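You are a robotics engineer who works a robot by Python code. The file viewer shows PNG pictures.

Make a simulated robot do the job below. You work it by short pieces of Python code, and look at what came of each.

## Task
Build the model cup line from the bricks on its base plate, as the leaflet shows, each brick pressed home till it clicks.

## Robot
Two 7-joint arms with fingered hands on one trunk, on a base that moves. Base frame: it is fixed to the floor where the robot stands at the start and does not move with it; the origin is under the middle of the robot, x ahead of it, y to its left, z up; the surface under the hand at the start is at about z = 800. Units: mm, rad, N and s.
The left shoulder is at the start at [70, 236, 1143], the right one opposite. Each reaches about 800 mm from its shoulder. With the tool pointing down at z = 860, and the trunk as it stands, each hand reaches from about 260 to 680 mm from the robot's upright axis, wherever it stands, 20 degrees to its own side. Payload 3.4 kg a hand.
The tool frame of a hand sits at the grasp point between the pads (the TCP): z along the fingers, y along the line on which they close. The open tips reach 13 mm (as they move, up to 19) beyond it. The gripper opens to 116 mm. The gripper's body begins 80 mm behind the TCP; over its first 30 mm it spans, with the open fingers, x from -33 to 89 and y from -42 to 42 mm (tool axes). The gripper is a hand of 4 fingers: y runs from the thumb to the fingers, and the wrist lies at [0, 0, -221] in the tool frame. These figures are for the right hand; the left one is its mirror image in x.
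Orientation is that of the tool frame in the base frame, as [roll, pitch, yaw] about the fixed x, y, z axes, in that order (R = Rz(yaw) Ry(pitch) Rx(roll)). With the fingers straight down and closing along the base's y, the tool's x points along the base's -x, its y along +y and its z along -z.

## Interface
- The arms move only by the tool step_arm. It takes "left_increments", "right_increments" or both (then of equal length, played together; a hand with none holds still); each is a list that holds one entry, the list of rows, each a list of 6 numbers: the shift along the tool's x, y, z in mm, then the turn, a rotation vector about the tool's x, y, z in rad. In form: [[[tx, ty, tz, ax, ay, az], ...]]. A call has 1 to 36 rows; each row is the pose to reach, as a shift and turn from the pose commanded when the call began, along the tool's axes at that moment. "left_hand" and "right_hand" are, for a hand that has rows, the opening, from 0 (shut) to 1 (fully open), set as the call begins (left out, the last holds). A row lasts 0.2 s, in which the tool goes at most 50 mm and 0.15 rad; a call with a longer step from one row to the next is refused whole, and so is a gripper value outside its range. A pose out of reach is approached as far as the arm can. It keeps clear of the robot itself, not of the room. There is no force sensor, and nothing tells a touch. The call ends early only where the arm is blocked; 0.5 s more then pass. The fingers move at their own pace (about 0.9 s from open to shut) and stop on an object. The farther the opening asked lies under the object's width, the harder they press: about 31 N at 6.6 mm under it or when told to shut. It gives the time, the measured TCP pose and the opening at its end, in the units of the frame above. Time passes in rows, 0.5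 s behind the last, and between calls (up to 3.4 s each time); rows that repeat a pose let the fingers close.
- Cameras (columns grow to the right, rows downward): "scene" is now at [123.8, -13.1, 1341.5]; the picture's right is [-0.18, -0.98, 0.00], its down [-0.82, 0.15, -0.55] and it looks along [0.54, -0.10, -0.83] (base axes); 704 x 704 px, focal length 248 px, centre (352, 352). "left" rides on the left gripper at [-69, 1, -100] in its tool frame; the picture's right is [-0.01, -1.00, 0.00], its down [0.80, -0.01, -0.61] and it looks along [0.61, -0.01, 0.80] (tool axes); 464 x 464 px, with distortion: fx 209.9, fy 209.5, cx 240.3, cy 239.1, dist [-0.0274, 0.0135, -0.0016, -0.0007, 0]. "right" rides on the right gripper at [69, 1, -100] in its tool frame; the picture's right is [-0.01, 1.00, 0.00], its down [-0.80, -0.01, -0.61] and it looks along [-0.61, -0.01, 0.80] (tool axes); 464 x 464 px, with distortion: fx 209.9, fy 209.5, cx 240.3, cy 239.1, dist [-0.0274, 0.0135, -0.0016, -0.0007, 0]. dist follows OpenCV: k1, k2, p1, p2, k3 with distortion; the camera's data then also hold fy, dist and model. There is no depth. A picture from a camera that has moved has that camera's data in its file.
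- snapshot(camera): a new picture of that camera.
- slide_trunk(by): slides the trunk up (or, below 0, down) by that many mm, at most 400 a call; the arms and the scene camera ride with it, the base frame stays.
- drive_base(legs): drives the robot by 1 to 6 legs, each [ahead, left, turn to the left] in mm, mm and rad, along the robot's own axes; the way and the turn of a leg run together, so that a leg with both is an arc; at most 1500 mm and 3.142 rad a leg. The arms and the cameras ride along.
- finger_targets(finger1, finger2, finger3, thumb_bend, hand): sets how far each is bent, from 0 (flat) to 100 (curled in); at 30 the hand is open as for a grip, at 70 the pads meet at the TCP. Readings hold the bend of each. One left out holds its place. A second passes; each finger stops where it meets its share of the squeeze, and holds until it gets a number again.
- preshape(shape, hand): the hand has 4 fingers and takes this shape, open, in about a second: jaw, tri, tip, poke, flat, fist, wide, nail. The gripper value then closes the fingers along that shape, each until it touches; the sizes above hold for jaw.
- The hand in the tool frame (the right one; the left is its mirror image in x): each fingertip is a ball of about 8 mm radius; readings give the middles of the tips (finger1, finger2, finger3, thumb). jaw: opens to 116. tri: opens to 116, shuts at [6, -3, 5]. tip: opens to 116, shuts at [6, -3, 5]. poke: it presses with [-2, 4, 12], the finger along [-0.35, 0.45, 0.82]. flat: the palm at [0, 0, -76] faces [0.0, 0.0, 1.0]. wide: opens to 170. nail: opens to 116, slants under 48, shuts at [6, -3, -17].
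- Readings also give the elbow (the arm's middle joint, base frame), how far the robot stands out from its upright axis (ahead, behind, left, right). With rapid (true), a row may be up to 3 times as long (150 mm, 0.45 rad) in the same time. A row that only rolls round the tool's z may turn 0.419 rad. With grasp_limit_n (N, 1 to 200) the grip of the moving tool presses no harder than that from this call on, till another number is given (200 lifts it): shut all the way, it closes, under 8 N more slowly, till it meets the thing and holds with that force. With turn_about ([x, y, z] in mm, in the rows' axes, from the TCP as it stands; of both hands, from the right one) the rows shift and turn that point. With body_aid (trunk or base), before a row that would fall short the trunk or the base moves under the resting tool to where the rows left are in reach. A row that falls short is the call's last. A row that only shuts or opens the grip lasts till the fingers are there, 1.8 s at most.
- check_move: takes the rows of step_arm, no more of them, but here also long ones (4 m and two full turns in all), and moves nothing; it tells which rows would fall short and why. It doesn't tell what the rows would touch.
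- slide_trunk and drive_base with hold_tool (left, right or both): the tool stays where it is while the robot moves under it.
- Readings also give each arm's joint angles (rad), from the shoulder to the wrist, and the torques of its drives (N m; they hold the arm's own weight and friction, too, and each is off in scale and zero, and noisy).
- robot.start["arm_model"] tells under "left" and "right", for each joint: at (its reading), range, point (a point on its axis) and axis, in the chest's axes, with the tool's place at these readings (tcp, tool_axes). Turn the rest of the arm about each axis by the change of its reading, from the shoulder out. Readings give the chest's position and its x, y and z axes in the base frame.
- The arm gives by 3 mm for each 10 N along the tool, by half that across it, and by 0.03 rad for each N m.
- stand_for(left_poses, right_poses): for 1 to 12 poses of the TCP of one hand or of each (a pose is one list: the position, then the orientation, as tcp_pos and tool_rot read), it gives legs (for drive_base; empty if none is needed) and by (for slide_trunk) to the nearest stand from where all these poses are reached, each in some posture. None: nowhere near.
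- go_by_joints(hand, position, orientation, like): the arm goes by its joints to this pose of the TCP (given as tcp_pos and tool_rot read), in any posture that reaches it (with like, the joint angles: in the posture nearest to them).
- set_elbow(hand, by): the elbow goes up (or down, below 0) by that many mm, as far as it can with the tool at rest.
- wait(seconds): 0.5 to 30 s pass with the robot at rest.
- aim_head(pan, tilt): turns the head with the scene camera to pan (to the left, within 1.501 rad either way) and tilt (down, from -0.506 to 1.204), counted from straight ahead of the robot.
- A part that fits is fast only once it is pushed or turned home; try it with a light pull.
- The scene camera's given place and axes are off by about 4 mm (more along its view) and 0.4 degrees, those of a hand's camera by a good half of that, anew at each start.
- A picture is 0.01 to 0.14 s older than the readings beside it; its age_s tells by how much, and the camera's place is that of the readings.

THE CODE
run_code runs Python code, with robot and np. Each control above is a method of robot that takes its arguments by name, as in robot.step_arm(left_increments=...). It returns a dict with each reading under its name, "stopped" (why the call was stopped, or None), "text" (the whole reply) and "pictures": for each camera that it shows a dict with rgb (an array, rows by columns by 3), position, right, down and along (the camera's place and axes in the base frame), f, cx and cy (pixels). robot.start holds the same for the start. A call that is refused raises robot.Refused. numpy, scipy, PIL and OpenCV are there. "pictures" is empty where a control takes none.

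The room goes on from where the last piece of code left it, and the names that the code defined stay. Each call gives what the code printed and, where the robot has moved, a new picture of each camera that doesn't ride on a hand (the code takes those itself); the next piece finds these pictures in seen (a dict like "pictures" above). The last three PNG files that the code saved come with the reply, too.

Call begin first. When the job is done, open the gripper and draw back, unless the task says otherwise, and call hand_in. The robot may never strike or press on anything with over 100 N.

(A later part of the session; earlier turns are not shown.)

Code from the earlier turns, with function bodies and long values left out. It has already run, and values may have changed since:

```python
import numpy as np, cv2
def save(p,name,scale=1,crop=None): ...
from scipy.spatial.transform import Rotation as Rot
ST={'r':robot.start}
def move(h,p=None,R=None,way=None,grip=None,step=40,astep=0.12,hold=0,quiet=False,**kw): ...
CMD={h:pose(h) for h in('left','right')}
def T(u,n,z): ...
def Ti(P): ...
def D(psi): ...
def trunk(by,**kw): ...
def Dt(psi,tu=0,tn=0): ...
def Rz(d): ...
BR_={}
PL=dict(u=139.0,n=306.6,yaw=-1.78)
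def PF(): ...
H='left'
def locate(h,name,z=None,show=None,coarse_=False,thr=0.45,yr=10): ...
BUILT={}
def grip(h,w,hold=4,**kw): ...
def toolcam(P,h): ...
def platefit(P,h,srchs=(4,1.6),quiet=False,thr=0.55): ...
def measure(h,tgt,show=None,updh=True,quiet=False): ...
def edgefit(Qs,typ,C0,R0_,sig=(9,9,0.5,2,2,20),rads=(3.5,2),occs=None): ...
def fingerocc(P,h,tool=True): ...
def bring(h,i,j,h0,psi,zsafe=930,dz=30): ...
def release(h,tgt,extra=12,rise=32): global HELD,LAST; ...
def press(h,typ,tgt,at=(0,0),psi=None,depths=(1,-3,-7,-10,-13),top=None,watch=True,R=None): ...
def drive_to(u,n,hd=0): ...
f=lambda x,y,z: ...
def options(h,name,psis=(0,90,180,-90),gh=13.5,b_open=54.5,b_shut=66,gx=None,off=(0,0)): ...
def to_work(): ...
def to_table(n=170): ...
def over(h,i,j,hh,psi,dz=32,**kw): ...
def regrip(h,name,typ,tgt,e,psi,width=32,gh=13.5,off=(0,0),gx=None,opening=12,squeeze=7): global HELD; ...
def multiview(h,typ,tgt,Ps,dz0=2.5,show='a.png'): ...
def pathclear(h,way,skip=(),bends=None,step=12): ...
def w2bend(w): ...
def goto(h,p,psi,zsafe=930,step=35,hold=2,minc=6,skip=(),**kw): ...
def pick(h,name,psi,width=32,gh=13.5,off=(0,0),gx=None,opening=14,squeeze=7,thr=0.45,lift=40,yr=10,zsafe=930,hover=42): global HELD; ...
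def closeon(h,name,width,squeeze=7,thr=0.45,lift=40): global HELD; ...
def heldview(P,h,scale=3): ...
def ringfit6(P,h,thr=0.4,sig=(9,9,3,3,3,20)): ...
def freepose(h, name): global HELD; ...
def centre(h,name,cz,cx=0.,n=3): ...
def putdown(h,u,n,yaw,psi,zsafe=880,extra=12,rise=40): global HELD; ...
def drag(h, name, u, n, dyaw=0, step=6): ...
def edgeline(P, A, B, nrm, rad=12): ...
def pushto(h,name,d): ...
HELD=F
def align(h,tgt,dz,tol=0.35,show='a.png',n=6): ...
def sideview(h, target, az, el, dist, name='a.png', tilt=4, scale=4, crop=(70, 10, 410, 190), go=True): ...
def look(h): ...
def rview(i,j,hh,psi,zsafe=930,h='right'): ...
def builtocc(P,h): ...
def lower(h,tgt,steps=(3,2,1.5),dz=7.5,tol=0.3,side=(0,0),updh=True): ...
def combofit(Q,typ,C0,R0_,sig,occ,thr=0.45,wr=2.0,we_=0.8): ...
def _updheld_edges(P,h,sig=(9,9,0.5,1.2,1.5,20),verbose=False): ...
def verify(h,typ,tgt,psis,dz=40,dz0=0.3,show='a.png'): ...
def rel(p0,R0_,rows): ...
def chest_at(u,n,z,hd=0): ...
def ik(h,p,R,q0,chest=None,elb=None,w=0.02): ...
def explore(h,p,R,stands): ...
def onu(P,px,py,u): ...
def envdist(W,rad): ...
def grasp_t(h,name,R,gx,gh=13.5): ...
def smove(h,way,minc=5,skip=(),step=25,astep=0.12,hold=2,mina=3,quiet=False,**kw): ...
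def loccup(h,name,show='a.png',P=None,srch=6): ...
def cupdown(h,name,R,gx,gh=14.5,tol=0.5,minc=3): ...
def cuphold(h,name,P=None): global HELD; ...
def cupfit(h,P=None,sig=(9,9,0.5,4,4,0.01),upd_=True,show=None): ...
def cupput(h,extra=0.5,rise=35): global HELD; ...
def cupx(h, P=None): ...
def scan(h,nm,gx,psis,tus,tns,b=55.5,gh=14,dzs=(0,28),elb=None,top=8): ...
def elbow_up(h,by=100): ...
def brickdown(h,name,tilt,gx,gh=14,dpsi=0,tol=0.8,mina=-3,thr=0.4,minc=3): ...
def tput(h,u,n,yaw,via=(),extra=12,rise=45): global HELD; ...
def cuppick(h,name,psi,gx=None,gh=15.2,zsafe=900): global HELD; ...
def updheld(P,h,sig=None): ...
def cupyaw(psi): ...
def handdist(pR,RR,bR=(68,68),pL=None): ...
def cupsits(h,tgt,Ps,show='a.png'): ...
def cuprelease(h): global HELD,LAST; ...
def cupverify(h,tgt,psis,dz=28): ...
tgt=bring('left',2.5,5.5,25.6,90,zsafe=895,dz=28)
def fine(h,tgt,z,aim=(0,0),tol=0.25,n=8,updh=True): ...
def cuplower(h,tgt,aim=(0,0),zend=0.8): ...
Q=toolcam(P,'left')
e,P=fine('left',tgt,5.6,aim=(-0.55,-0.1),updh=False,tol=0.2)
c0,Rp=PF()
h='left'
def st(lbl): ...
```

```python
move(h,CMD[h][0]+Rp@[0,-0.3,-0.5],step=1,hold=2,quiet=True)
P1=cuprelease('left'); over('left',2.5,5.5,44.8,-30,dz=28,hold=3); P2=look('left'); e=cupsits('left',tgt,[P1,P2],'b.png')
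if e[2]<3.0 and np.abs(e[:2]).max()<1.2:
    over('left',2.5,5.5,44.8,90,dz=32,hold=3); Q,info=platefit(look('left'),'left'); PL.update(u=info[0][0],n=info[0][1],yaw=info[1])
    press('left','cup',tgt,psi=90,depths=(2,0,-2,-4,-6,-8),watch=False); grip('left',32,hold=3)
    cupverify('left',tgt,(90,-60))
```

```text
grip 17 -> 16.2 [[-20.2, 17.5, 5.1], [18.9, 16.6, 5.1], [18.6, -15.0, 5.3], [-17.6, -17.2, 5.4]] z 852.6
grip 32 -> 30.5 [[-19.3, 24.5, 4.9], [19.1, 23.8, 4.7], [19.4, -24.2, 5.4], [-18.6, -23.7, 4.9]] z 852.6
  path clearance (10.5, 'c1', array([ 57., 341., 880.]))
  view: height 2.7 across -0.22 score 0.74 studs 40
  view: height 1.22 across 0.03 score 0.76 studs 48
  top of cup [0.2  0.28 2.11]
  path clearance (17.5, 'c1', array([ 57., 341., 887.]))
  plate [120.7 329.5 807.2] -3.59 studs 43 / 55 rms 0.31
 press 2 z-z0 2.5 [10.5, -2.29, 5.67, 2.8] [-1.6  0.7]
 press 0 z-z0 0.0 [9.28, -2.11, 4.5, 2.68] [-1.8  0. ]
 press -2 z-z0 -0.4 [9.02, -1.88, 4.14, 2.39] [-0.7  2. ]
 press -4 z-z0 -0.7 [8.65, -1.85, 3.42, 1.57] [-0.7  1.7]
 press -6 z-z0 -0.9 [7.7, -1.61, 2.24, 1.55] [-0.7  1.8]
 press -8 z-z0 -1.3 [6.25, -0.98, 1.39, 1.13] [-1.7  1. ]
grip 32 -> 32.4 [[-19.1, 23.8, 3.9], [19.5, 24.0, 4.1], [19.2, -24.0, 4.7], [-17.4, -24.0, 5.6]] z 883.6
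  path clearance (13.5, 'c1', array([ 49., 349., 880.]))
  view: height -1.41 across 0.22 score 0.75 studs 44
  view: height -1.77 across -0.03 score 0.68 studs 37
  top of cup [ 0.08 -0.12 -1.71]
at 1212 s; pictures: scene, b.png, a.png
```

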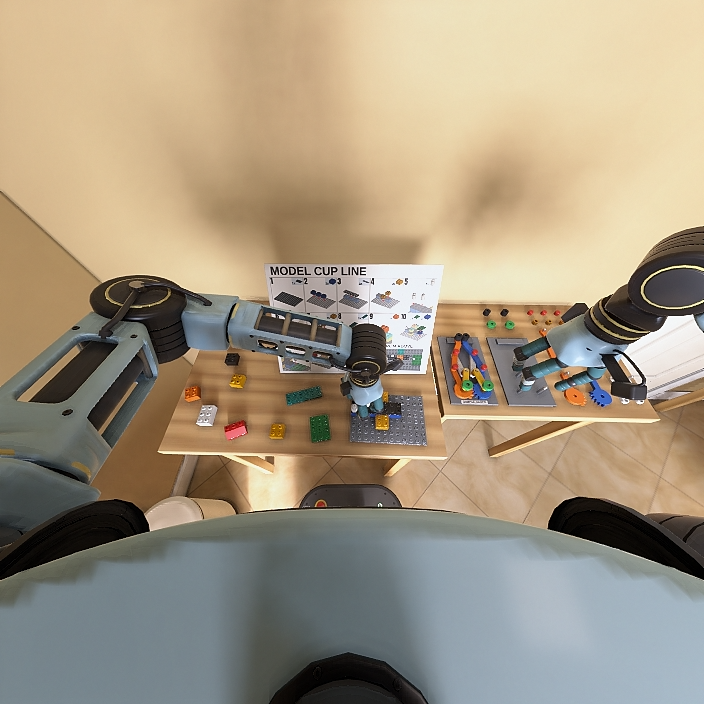

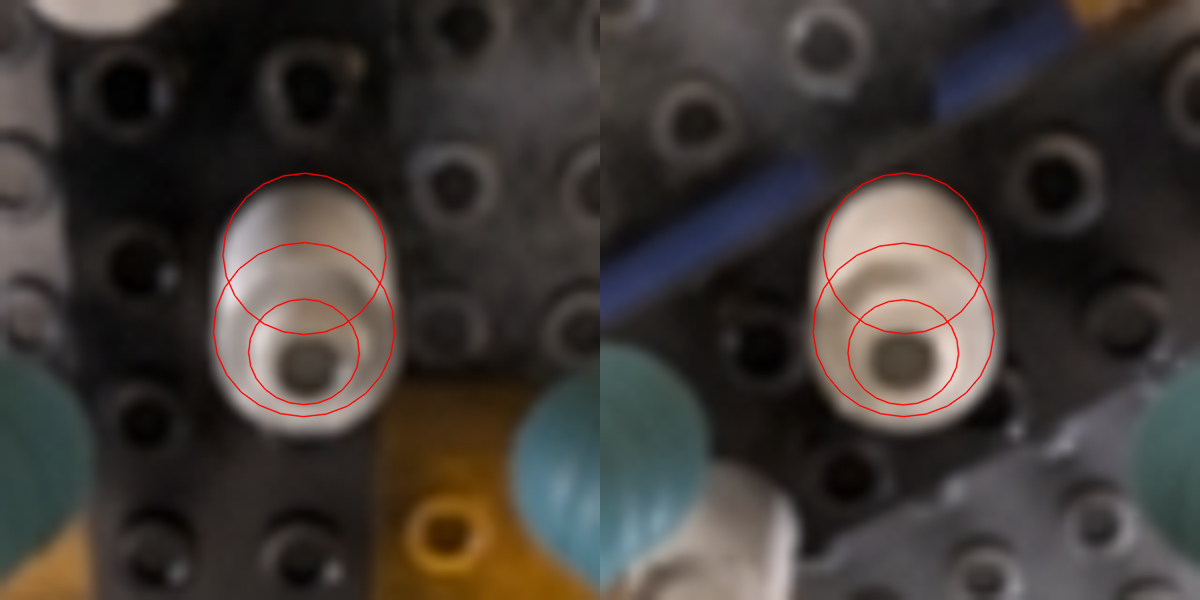

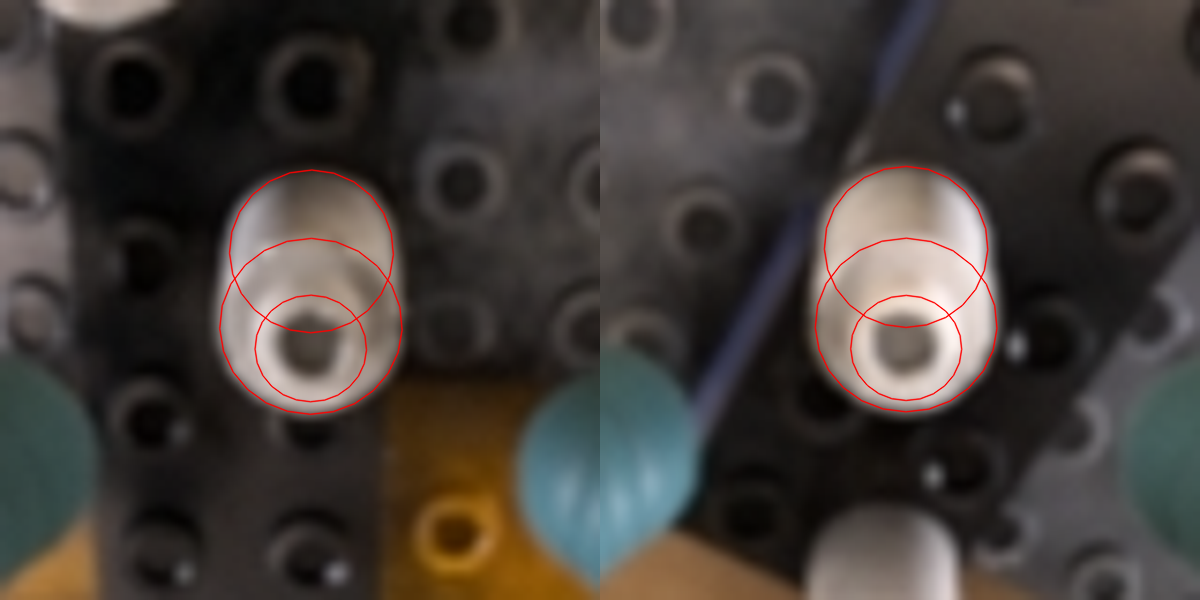

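```python
BUILT['c2']=('cup',2.5,5.5,25.6,0)
smove('left',[(CMD['left'][0]+[0,0,25],CMD['left'][1])],quiet=True,hold=0)
goto('left',T(-150,390,910),0,zsafe=910,quiet=True,hold=0)
options(H,'k1')
pick(H,'k1',0,zsafe=900,thr=0.35)
```

```text
0 -1 [(9.5, 'y3'), (52.4, 'orange'), (83.7, 'leaflet')] [(8.7, 'y3')]
90 89 [(10.7, 'y3'), (73.5, 'orange'), (78.8, 'leaflet')] [(20.8, 'y3')]
180 179 [(47.3, 'y3'), (83.7, 'leaflet'), (88.2, 'orange')] [(46.6, 'y3')]
-90 -91 [(21.9, 'y3'), (50.2, 'orange'), (66.8, 'leaflet')] [(24.5, 'y3')]
left at [570.8 146.9 861.3] err [-0.5 -0.4 -0.2] rot err [-0.     0.007  0.006] w 45.6
k1 [-326.131  504.051  824.7     -0.217] rings 4 rms 0.13
k1 [-325.68   504.663  824.7     -0.558] rings 4 rms 0.07
  off [-1.723  2.173  0.1  ] -0.3
k1 [-327.042  504.202  824.7     -0.617] rings 4 rms 0.04
  off [-0.843  0.311  0.2  ] -0.35
k1 [-327.579  505.901  824.7     -0.448] rings 4 rms 0.1
  off [-0.526 -0.68  -1.6  ] 0.22
k1 [-326.619  505.539  824.7     -0.475] rings 4 rms 0.09
  off [0.867 0.33  0.5  ] 0.19
grip 34 -> 34.3 [[-19.4, 26.5, 4.8], [18.9, 25.1, 4.1], [19.5, -24.5, 5.7], [-18.8, -24.8, 5.3]] z 819.9
grip 25 -> 26.2 [[-19.3, 22.2, 4.8], [19.2, 18.1, 3.4], [19.0, -16.9, 3.3], [-17.8, -22.0, 5.0]] z 820.1
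k1 [-326.536  505.558  824.7     -1.124] rings 4 rms 0.09
in hand [-18.303   0.497  19.163]
lifted [-18.301   0.689  19.312]
at 1230 s; pictures: scene, a.png, b.png
```

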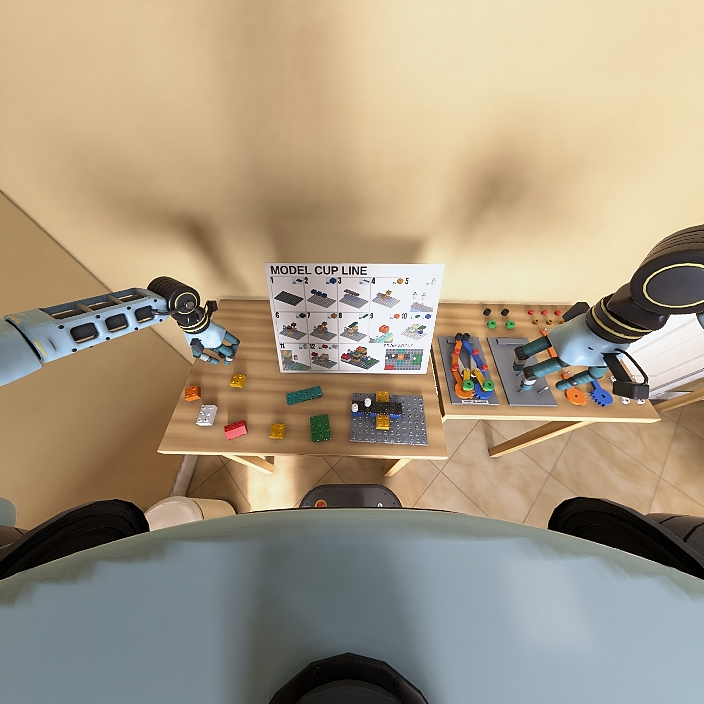

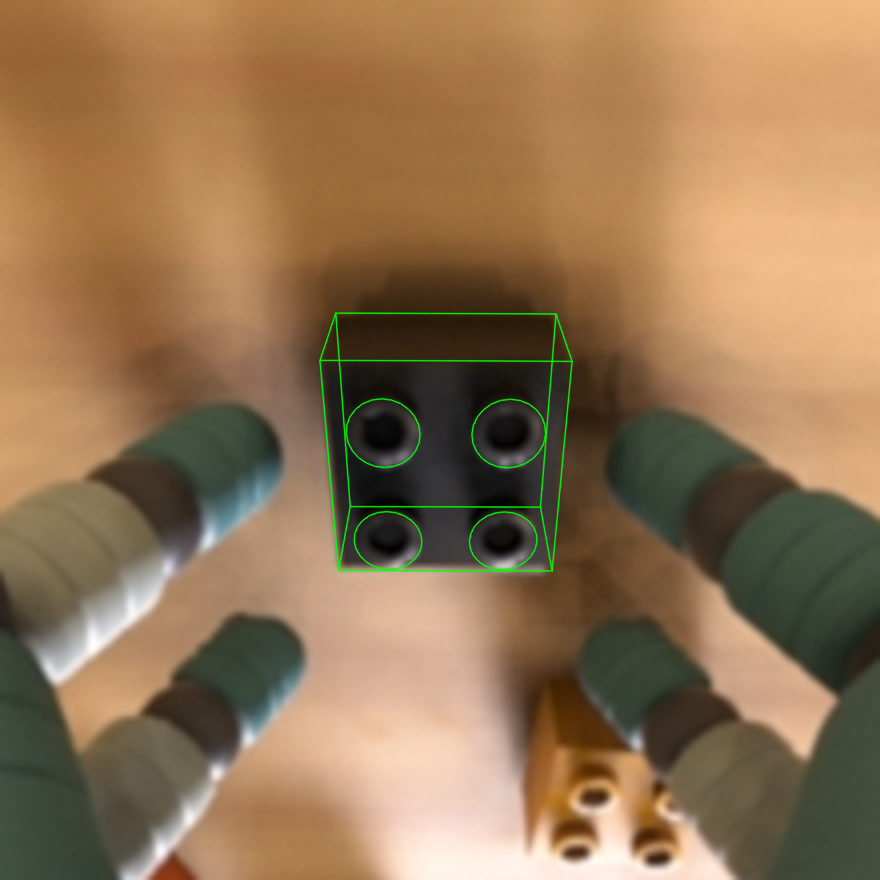

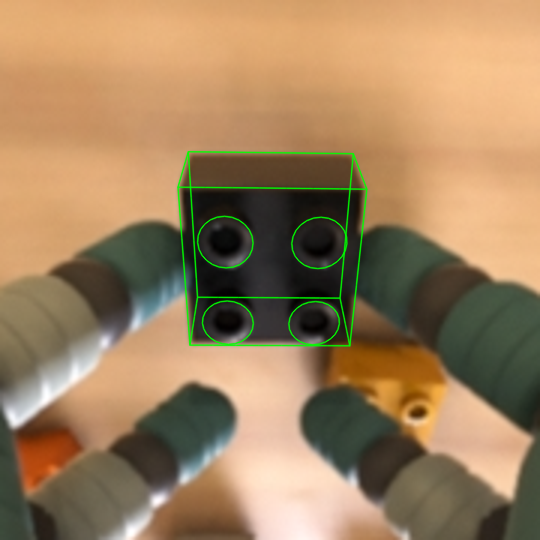

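```python
def fine(h,tgt,z,aim=(0,0),tol=0.25,n=8,updh=True,yt=0.5):
    for it in range(n):
        e,rv,P=measure(h,tgt,'a.png',quiet=True,updh=updh); d=e-[aim[0],aim[1],z]; c0,Rp=PF()
        yaw=abs(rv[2])>yt and HELD['typ']!='cup'
        if (np.hypot(*d[:2])<tol*1.3 and abs(d[2])<0.6 and not yaw) or it==n-1: break
        p,R=CMD[h]; R2=Rz(-0.8*rv[2])@R if yaw else R; g=0.85 if np.hypot(*d[:2])>1.2 else 0.55
        move(h,p+R@HELD['c']-R2@HELD['c']-Rp@(d*[g,g,0.7 if abs(d[2])>0.5 else 0]),R2,step=2,hold=3,quiet=True)
    return e,P
def sink(h,tgt,aim=(0,0),zend=1.5):
    e,rv,P=measure(h,tgt,quiet=True,updh=False); c0,Rp=PF(); keep={k:np.copy(HELD[k]) for k in('c','R')}
    for it in range(7):
        r=move(h,CMD[h][0]+Rp@[-0.4*(e[0]-aim[0]),-0.4*(e[1]-aim[1]),-1.15],step=1.5,hold=3,quiet=True)
        e,rv,P=measure(h,tgt,'a.png',updh=False,quiet=True)
        if e[2]<zend+0.5: break
    return e
def setdown(h,tgt,aim=(0,0),side=(0,0),z=5.7,updh=True,zend=1.5,tol=0.25):
    e,rv,P=measure(h,tgt,quiet=True,updh=updh); c0,Rp=PF()
    move(h,CMD[h][0]-Rp@[e[0]-side[0],e[1]-side[1],0],Rz(-rv[2])@CMD[h][1],step=6,hold=2,quiet=True)
    move(h,CMD[h][0]-Rp@[0,0,e[2]-z-4.5],step=6,hold=3,quiet=True)
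    fine(h,tgt,z+3,aim=side,tol=0.5,n=3,updh=updh)
    if np.any(side): fine(h,tgt,z,aim=side,tol=0.6,n=3,updh=updh)
    fine(h,tgt,z,aim=aim,tol=tol,updh=updh); return sink(h,tgt,aim,zend)
goto('left',T(-150,360,910),0,zsafe=900,quiet=True,hold=2); updheld(look(H),H); c_free=HELD['c'].copy(); R_free=HELD['R'].copy(); print(c_free)
tgt=bring(H,5,3,19.2,0,zsafe=900,dz=34); print(HELD['c']-c_free, np.degrees(Rot.from_matrix(R_free.T@HELD['R']).as_rotvec()))
```

```text
[-18.203   0.733  19.549]
(5, 3, 19.2, 0) clearance [(7.3, 'kplate'), (8.6, 'y1'), (9.9, 'b3')]
left at [ 244.8 -196.3  877.8] err [ 0.6  0.9 -2.3] rot err [0.001 0.004 0.002] w 26.1
  plate [119.7 329.9 806. ] -3.59 studs 50 / 59 rms 0.28
  brick-target [ 0.24 -0.05 32.97] rot [-0.5 -0.1  0.2] lag z -2.3
[-0.31  -0.325 -0.05 ] [-0.006 -0.691  0.109]
at 1237 s; pictures: scene, a.png
```

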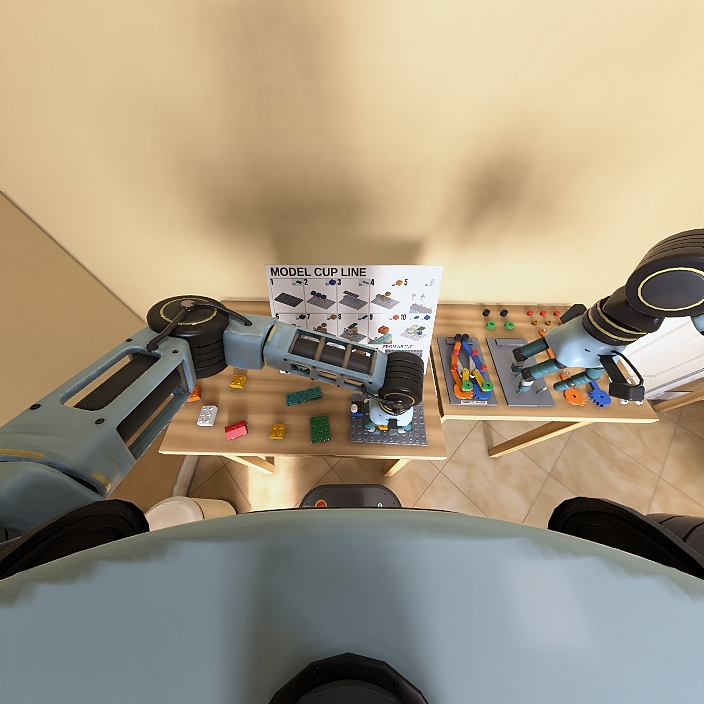

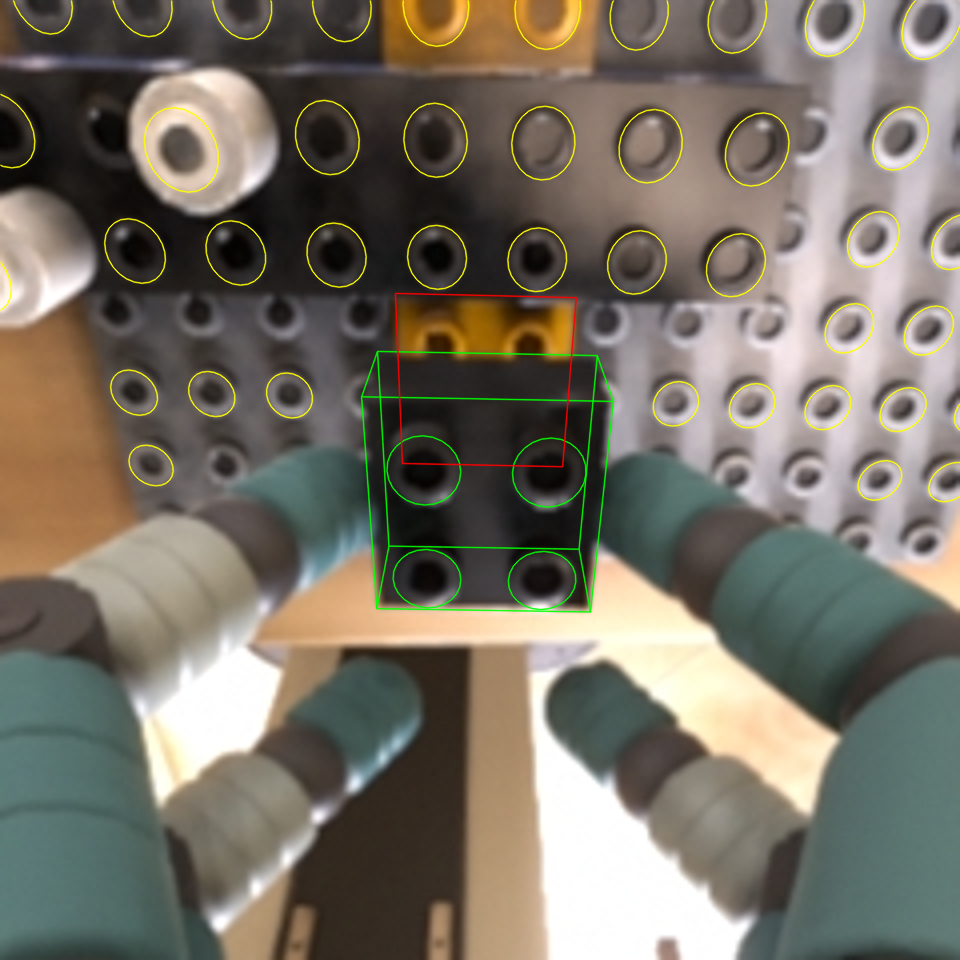

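```python
e=setdown(H,tgt,aim=(0,-0.15),side=(0,-2)); print(HELD['c'])
e,x,P1=release(H,tgt,rise=38); over(H,5,3,38.4,110,dz=40,hold=3); P2=look(H); multiview(H,'22',tgt,[P1,P2])
```

```text
brick-target [ 0.29 -0.05 32.99] rot [-0.5 -0.2  0.2] lag z -2.3
  brick-target [ 1.24 -2.29 10.57] rot [-0.1 -0.7 -0.2] lag z 0.2
  brick-target [-0.09 -1.09  9.19] rot [ 0.5 -0.1 -0.6] lag z -0.5
  brick-target [ 0.51 -2.05  9.17] rot [ 0.1 -0.8  0.4] lag z -1.5
  brick-target [ 0.33 -1.74  9.21] rot [ 0.8 -0.4  0.4] lag z -1.5
  brick-target [ 0.03 -1.79  6.7 ] rot [ 0.8 -0.2  0.1] lag z -0.4
  brick-target [-0.18 -1.83  6.17] rot [ 1.1 -0.   0.4] lag z -0.2
  brick-target [-0.22 -1.8   6.18] rot [1.1 0.1 0.3] lag z -0.2
  held [-19.77   0.74  19.18] x [-0.3  0.8 -0.1  1.7  0.8 -0.1 -0.1] rms 0.46 4
  brick-target [-0.58  0.19  6.47] rot [1.6 0.9 0.2] lag z -0.2
  held [-19.19   0.36  19.23] x [ 0.2 -0.2 -0.1  1.1  0.5 -0.1 -0. ] rms 0.39 4
  brick-target [-0.24 -0.44  5.93] rot [1.  0.6 0.1] lag z -0.2
  brick-target [-0.27 -0.39  5.87] rot [1.  0.2 0.1] lag z -0.2
  brick-target [ 0.32 -0.69  5.39] rot [0.5 0.5 0. ] lag z -0.8
  brick-target [ 0.34 -0.68  5.37] rot [0.5 1.  0. ] lag z -0.8
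  brick-target [-0.01  0.23  5.49] rot [0.4 0.7 0. ] lag z -1.5
  brick-target [0.05 0.25 5.31] rot [ 0.6  1.4 -0.2] lag z -1.5
  brick-target [0.05 0.26 5.31] rot [ 0.6  1.4 -0.2] lag z -1.5
  brick-target [-0.06  0.1   4.56] rot [ 0.6  1.4 -0.2] lag z 0.1
  brick-target [-0.48  0.38  3.55] rot [ 0.7  1.4 -0.2] lag z -1.0
  brick-target [-0.39  0.29  2.89] rot [ 0.7  1.4 -0.2] lag z -0.9
  brick-target [-0.16  0.04  2.13] rot [ 0.8  1.4 -0.2] lag z 0.7
  brick-target [-0.38 -0.02  0.86] rot [ 0.7  1.4 -0.2] lag z 0.5
[-19.01    0.788  19.413]
grip 44 -> 44.2 [[-18.8, 30.9, 4.5], [18.7, 30.7, 5.3], [18.4, -29.2, 5.2], [-17.9, -30.0, 4.1]] z 846.7
  sits [-0.08 -0.11  1.54] rot [1.6 0.2 0. ] rms 0.31 36 ring heights [3.6, 4.0, 3.5, 4.2] studs 54
  views 2 edges [-0.08  0.23  3.03] rot [0.4 0.6 1.2] rms 0.6 | rings [-0.12 -0.23  3.14] [3.4, 2.9, 3.0, 3.2]
at 1272 s; pictures: scene, b.png, a.png
```

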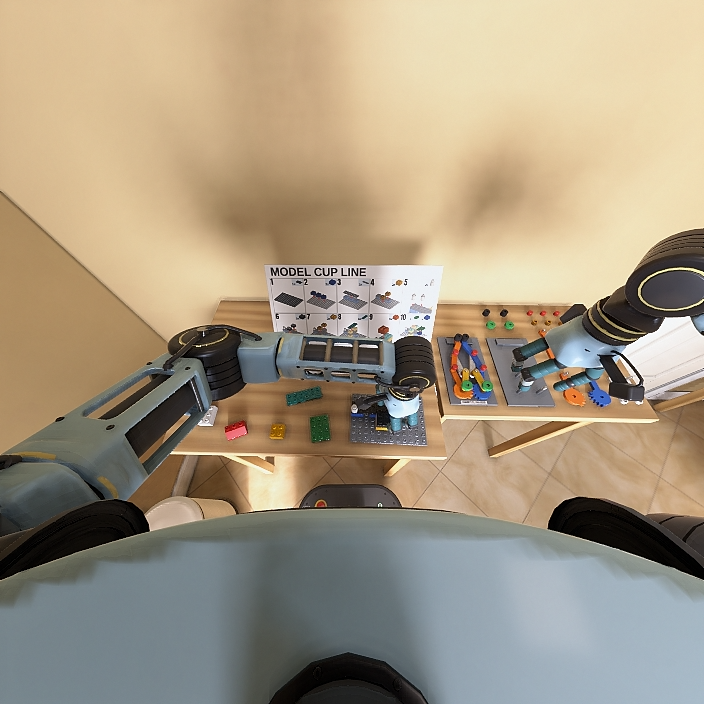

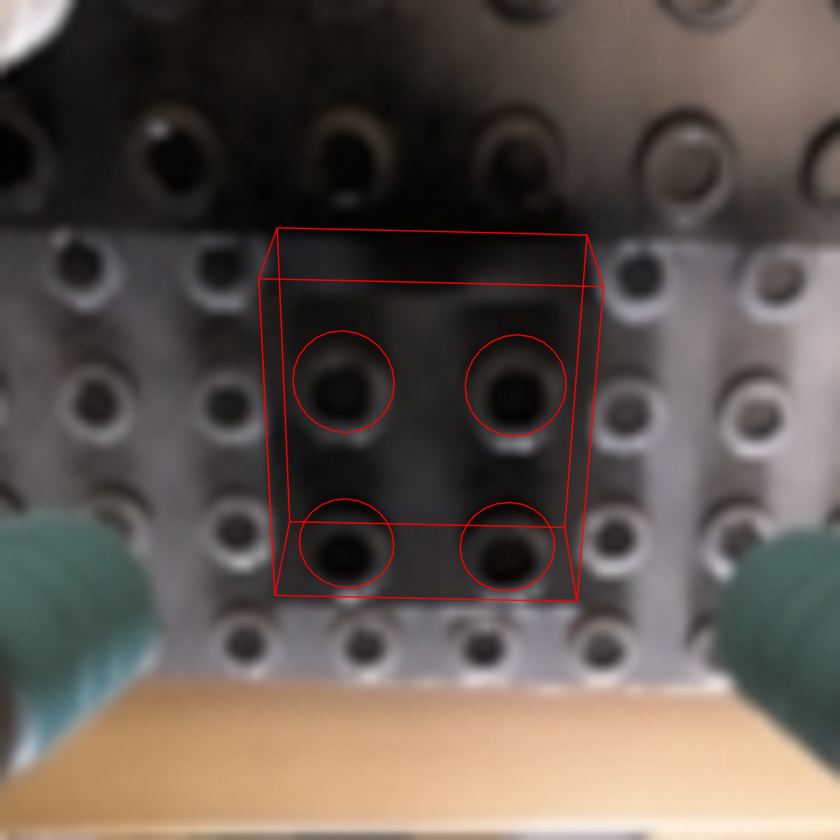

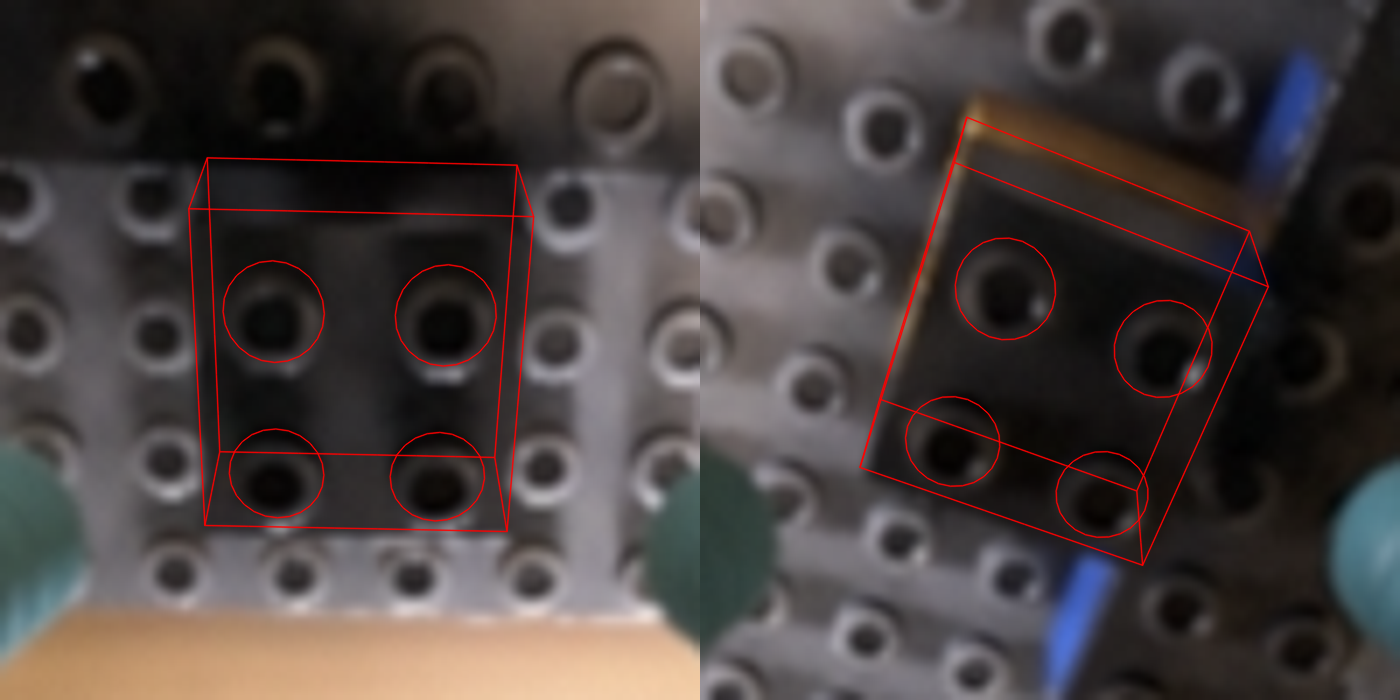

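```python
over(H,5,3,38.4,90,dz=40); press(H,'22',tgt,psi=90,watch=False); grip(H,50,hold=3); verify(H,'22',tgt,(90,-40),dz=42)
```

```text
press 1 z-z0 2.1 [8.73, -1.79, 4.49, 1.74] [-0.  -0.7]
 press -3 z-z0 0.7 [7.14, -2.01, 2.76, 2.1] [-0.1 -0.6]
 press -7 z-z0 -1.1 [4.2, -2.26, 0.5, 2.5] [0.8 1.6]
 press -10 z-z0 -1.2 [2.53, -1.47, -1.81, 2.13] [0.7 1.4]
 press -13 z-z0 -1.5 [0.18, -1.26, -3.19, 0.38] [0.7 1.4]
grip 50 -> 48.9 [[-19.8, 32.1, 4.3], [18.8, 31.6, 4.8], [18.6, -32.5, 4.2], [-18.0, -32.9, 5.1]] z 878.5
  views 2 edges [-0.13  0.34 -0.23] rot [-0.5  0.5 -0.2] rms 0.3 | rings [ 0.22  0.09 -0.28] [-0.7, -0.7, 0.6]
at 1290 s; pictures: scene, a.png
```

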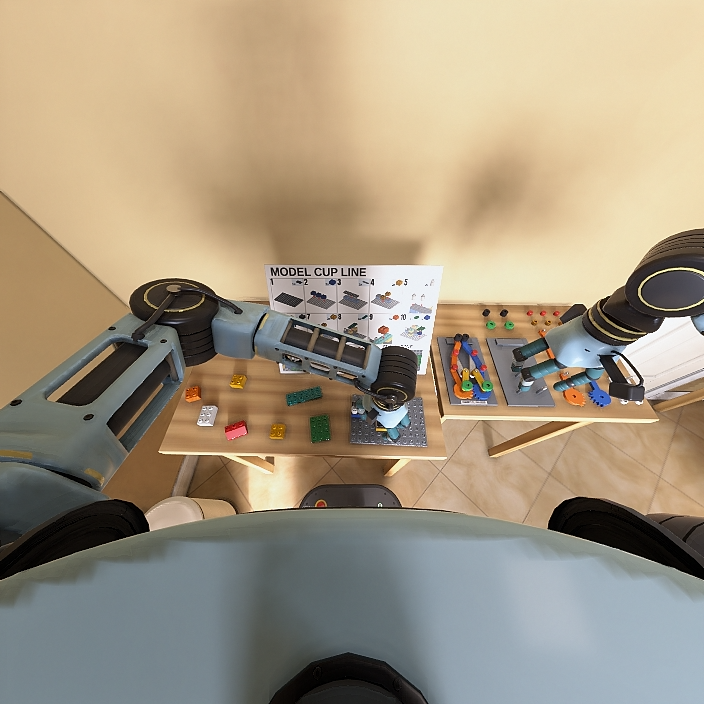

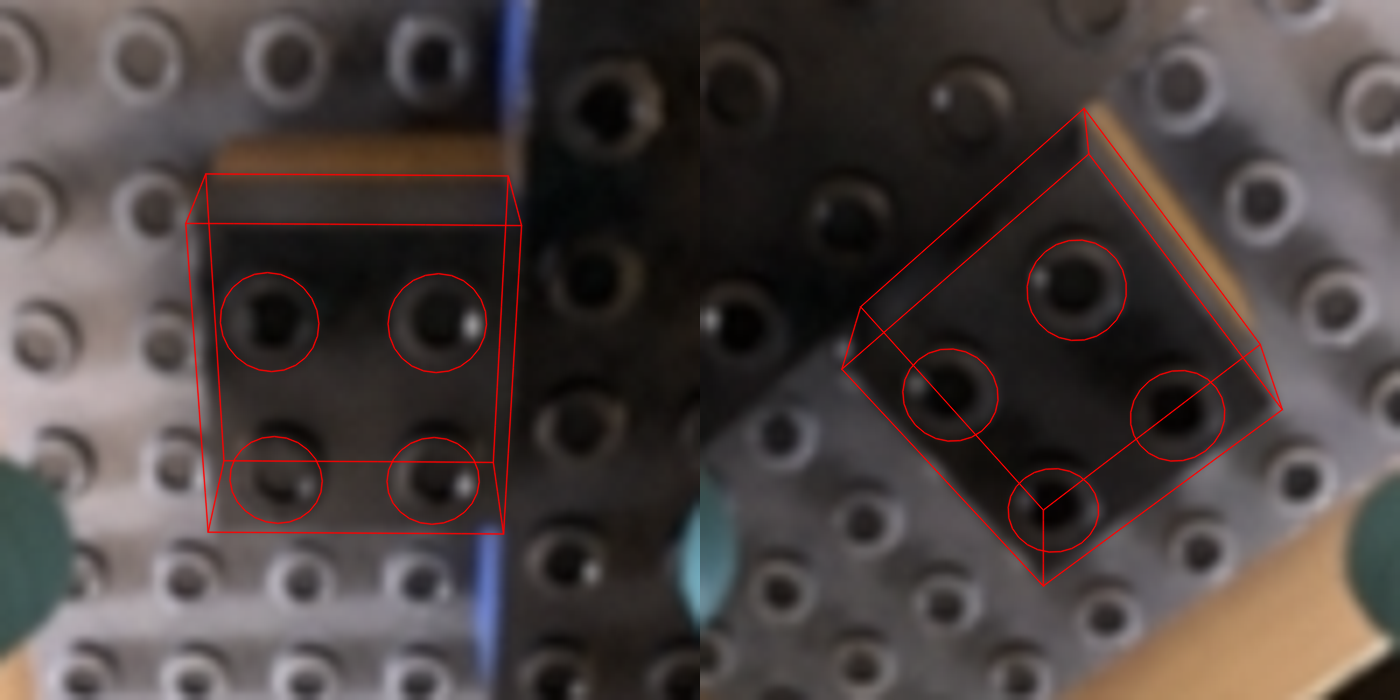

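```python
BUILT['k1']=('22',5,3,19.2,0)
smove('left',[(CMD['left'][0]+[0,0,25],CMD['left'][1])],quiet=True,hold=0)
goto('left',T(-150,380,920),30,zsafe=910,quiet=True,hold=0); goto('left',T(-278,320,1000),90,zsafe=920,quiet=True,hold=0)
def to_back():
    trunk(1345-ST['r']['chest position'][2]); drive_to(-97,45); drive_to(-95,266)
to_back(); print(Ti(CMD['right'][0]),Ti(CMD['left'][0]),ST['r']['right_joint angles'])
print(BR_['k2'],BR_['b4'],BR_['c3'])
scan('right','k2',-19,(-13,),(0,1,2,3),(-3,0,3),elb=T(200,620,1450),top=4)
scan('right','b4',-19,(-20,-15,-10),(0,2,4),(-8,-4,0),elb=T(200,620,1450),top=5)
```

```text
chest [-4.4, -23.2, 1344.8] None
robot u,n [-96.  42.] heading 0.1 None
   chest [-96.3  46.2   0.1]
robot u,n [-97. 264.] heading 0.0 None
   chest [-96.2 272.    0.1]
[ 234.645  589.984 1150.7  ] [-395.603  585.03  1092.   ] [1.684, 1.662, -1.56, 2.389, 1.655, -1.663, -0.838]
('22', array([ 83.464, 706.825, 824.7  , -13.331])) ('22', array([150.175, 701.342, 824.7  ,  -5.44 ])) ('cup', array([-25.356, 684.818, 824.7  ,   0.   ]))
(9.0, -13, 0, -3, np.float64(4.1), [(9.0, 'b4'), (10.0, 'wall'), (12.9, 'arm wall')], [215.0, 603.0, 1321.0])
(9.0, -13, 1, -3, np.float64(3.5), [(9.0, 'b4'), (11.7, 'wall'), (16.7, 'arm wall')], [217.0, 602.0, 1321.0])
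(8.9, -13, 2, -3, np.float64(3.0), [(8.9, 'b4'), (13.4, 'wall'), (14.8, 'arm leaflet')], [218.0, 602.0, 1321.0])
(8.8, -13, 3, -3, np.float64(2.5), [(8.8, 'b4'), (11.5, 'arm leaflet'), (15.0, 'arm leaflet')], [219.0, 601.0, 1321.0])
(5.2, -20, 2, 0, np.float64(4.4), [(5.2, 'k2'), (7.5, 'arm leaflet'), (9.9, 'prop')], [280.0, 575.0, 1322.0])
(5.1, -20, 0, 0, np.float64(6.0), [(5.1, 'k2'), (10.4, 'prop'), (14.3, 'arm leaflet')], [276.0, 577.0, 1322.0])
(4.6, -15, 2, -4, np.float64(2.3), [(4.6, 'k2'), (7.7, 'arm leaflet'), (8.6, 'prop')], [270.0, 580.0, 1321.0])
(4.3, -15, 0, -4, np.float64(3.3), [(4.3, 'k2'), (9.0, 'prop'), (14.4, 'arm leaflet')], [266.0, 582.0, 1322.0])
(3.2, -20, 2, -4, np.float64(2.3), [(3.2, 'k2'), (8.1, 'arm leaflet'), (14.6, 'arm leaflet')], [268.0, 581.0, 1321.0])
at 1303 s; pictures: scene
```

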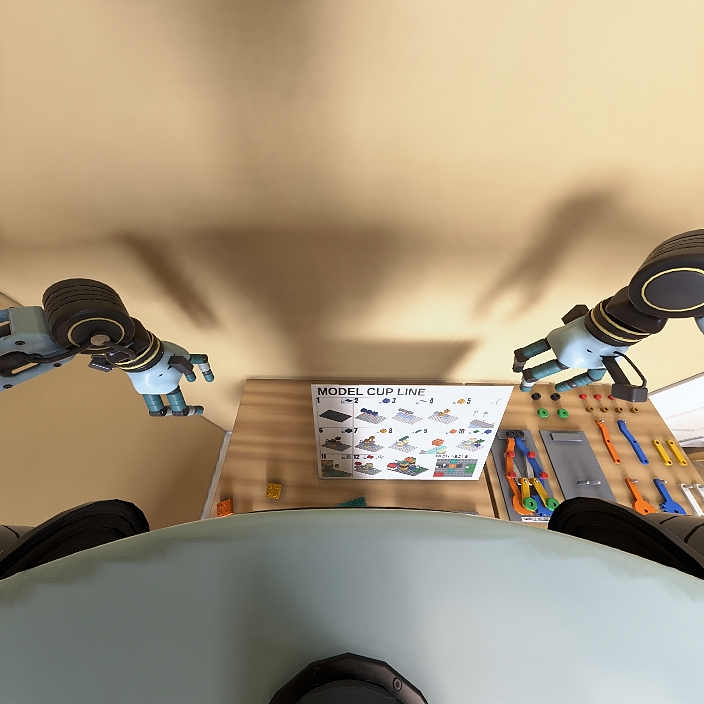

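```python
smove('left',[(T(-330,640,1000),Dt(90,0,-20)),(T(-285,668,930),Dt(90,0,-45))],grip=0.62,step=35)
smove('right',[(T(330,630,1140),D(45)),(T(310,670,1050),D(90)),(T(290,676,950),D(90))],grip=12/116,step=35)
elbow_up('right',200)
smove('right',[(T(200,677,945),D(90))],step=15,hold=1); elbow_up('right',100)
save(look('left'),'a.png',4,(150,130,330,350)); save(look('right'),'b.png',2)
```

```text
left at [-285.4  665.6  932.4] hand path (20.6, 'wall') arm path (56.6, 'wall') arm now (59.8, 'wall') elbow [-568.  449. 1262.]
right at [288.6 672.2 950.8] hand path (12.0, 'wall') arm path (26.8, 'wall') arm now (32.0, 'wall') elbow [ 398.  421. 1315.]
  elbow [ 390.  448. 1357.] [(31.4, 'wall'), (83.8, 'leaflet')] None
right at [198.1 673.7 946. ] hand path (12.3, 'wall') arm path (24.0, 'wall') arm now (29.1, 'wall') elbow [ 372.  482. 1334.]
  elbow [ 352.  506. 1374.] [(29.6, 'wall'), (74.0, 'leaflet')] None
at 1314 s; pictures: scene, a.png, b.png
```

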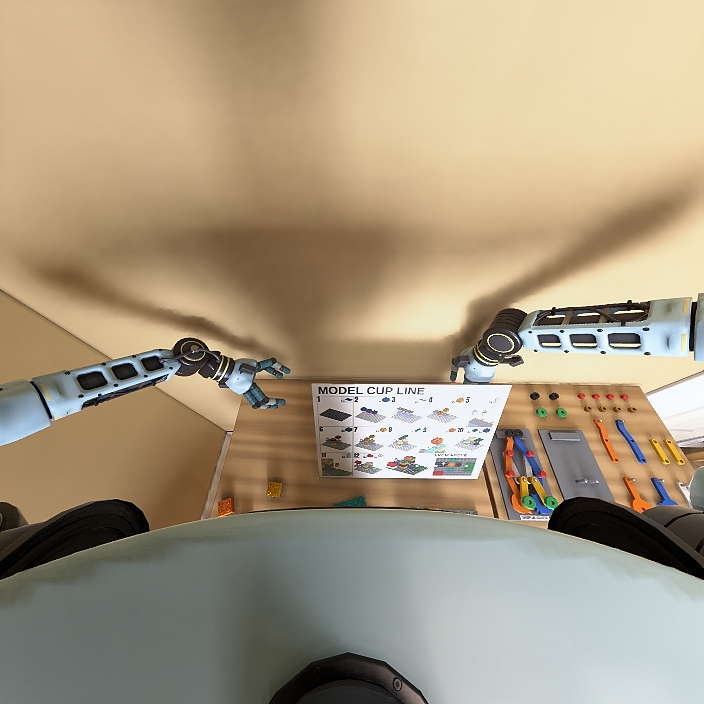

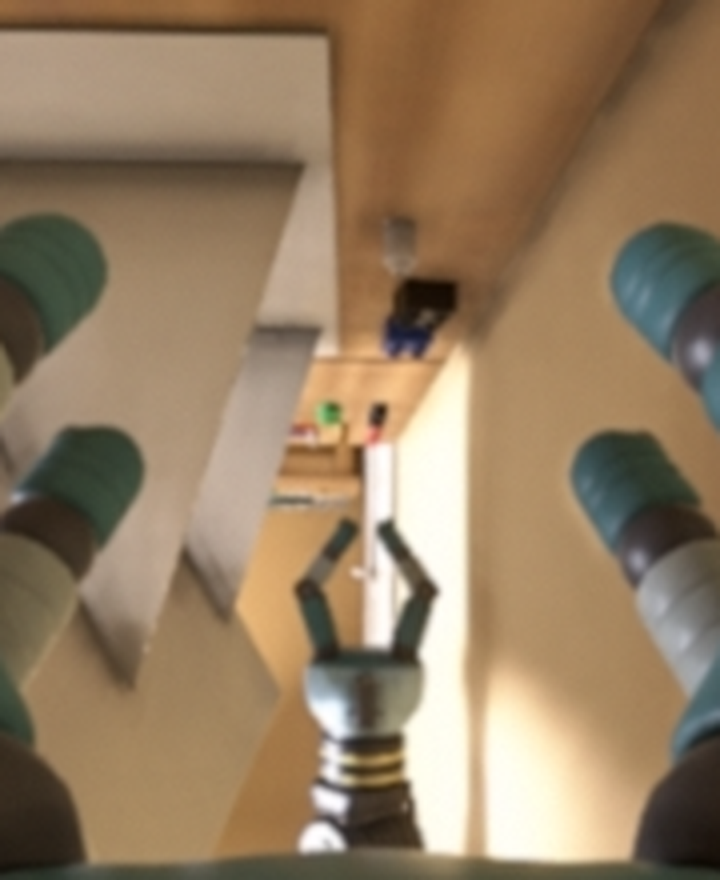

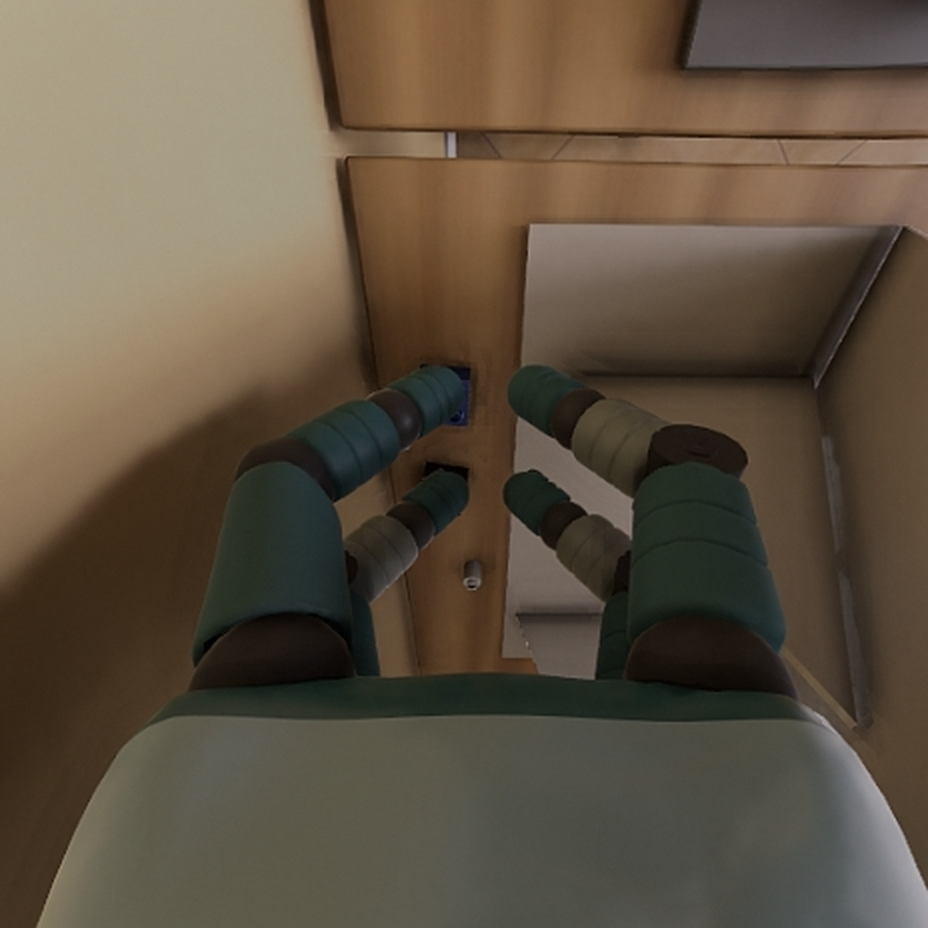

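```python
smove('right',[(T(110,677,945),D(90))],step=15,hold=1); elbow_up('right',100)
smove('right',[(T(30,680,930),D(90))],step=15,hold=1); elbow_up('right',100)
smove('right',[(T(25,682,865),D(90))],step=12,hold=2); elbow_up('right',100)
P=locate('right','k2',show='c.png',coarse_=True,thr=0.35,yr=14); loccup('right','c3',P=P,show=None)
save(look('left'),'a.png',4,(150,130,330,350)); save(P,'b.png',2); print(ST['r']['right_joint angles'])
```

```text
right at [107.9 673.2 947.2] hand path (13.3, 'wall') arm path (23.8, 'wall') arm now (29.1, 'wall') elbow [ 328.  535. 1332.]
  elbow [ 291.  561. 1388.] [(29.3, 'wall'), (74.5, 'leaflet')] None
right at [ 27. 678. 933.] hand path (13.7, 'wall') arm path (21.8, 'wall') arm now (25.6, 'wall') elbow [ 262.  579. 1321.]
  elbow [ 203.  597. 1393.] [(26.9, 'wall'), (61.6, 'leaflet')] None
right at [ 24.  679.1 867.2] hand path (11.8, 'wall') arm path (20.0, 'wall') arm now (19.7, 'leaflet') elbow [ 206.  597. 1323.]
  elbow [ 189.  606. 1338.] [(18.9, 'leaflet'), (24.7, 'wall')] None
k2 [ 88.467 701.11  824.7   -16.329] rings 2 rms 0.68
c3 ring [-23.92 685.97] 0.58 edges [-23.5  686.06 801.05] 0.41 31
[1.662, 0.239, -2.55, 1.641, 1.614, -0.606, -1.805]
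at 1323 s; pictures: scene, c.png, a.png, b.png
```

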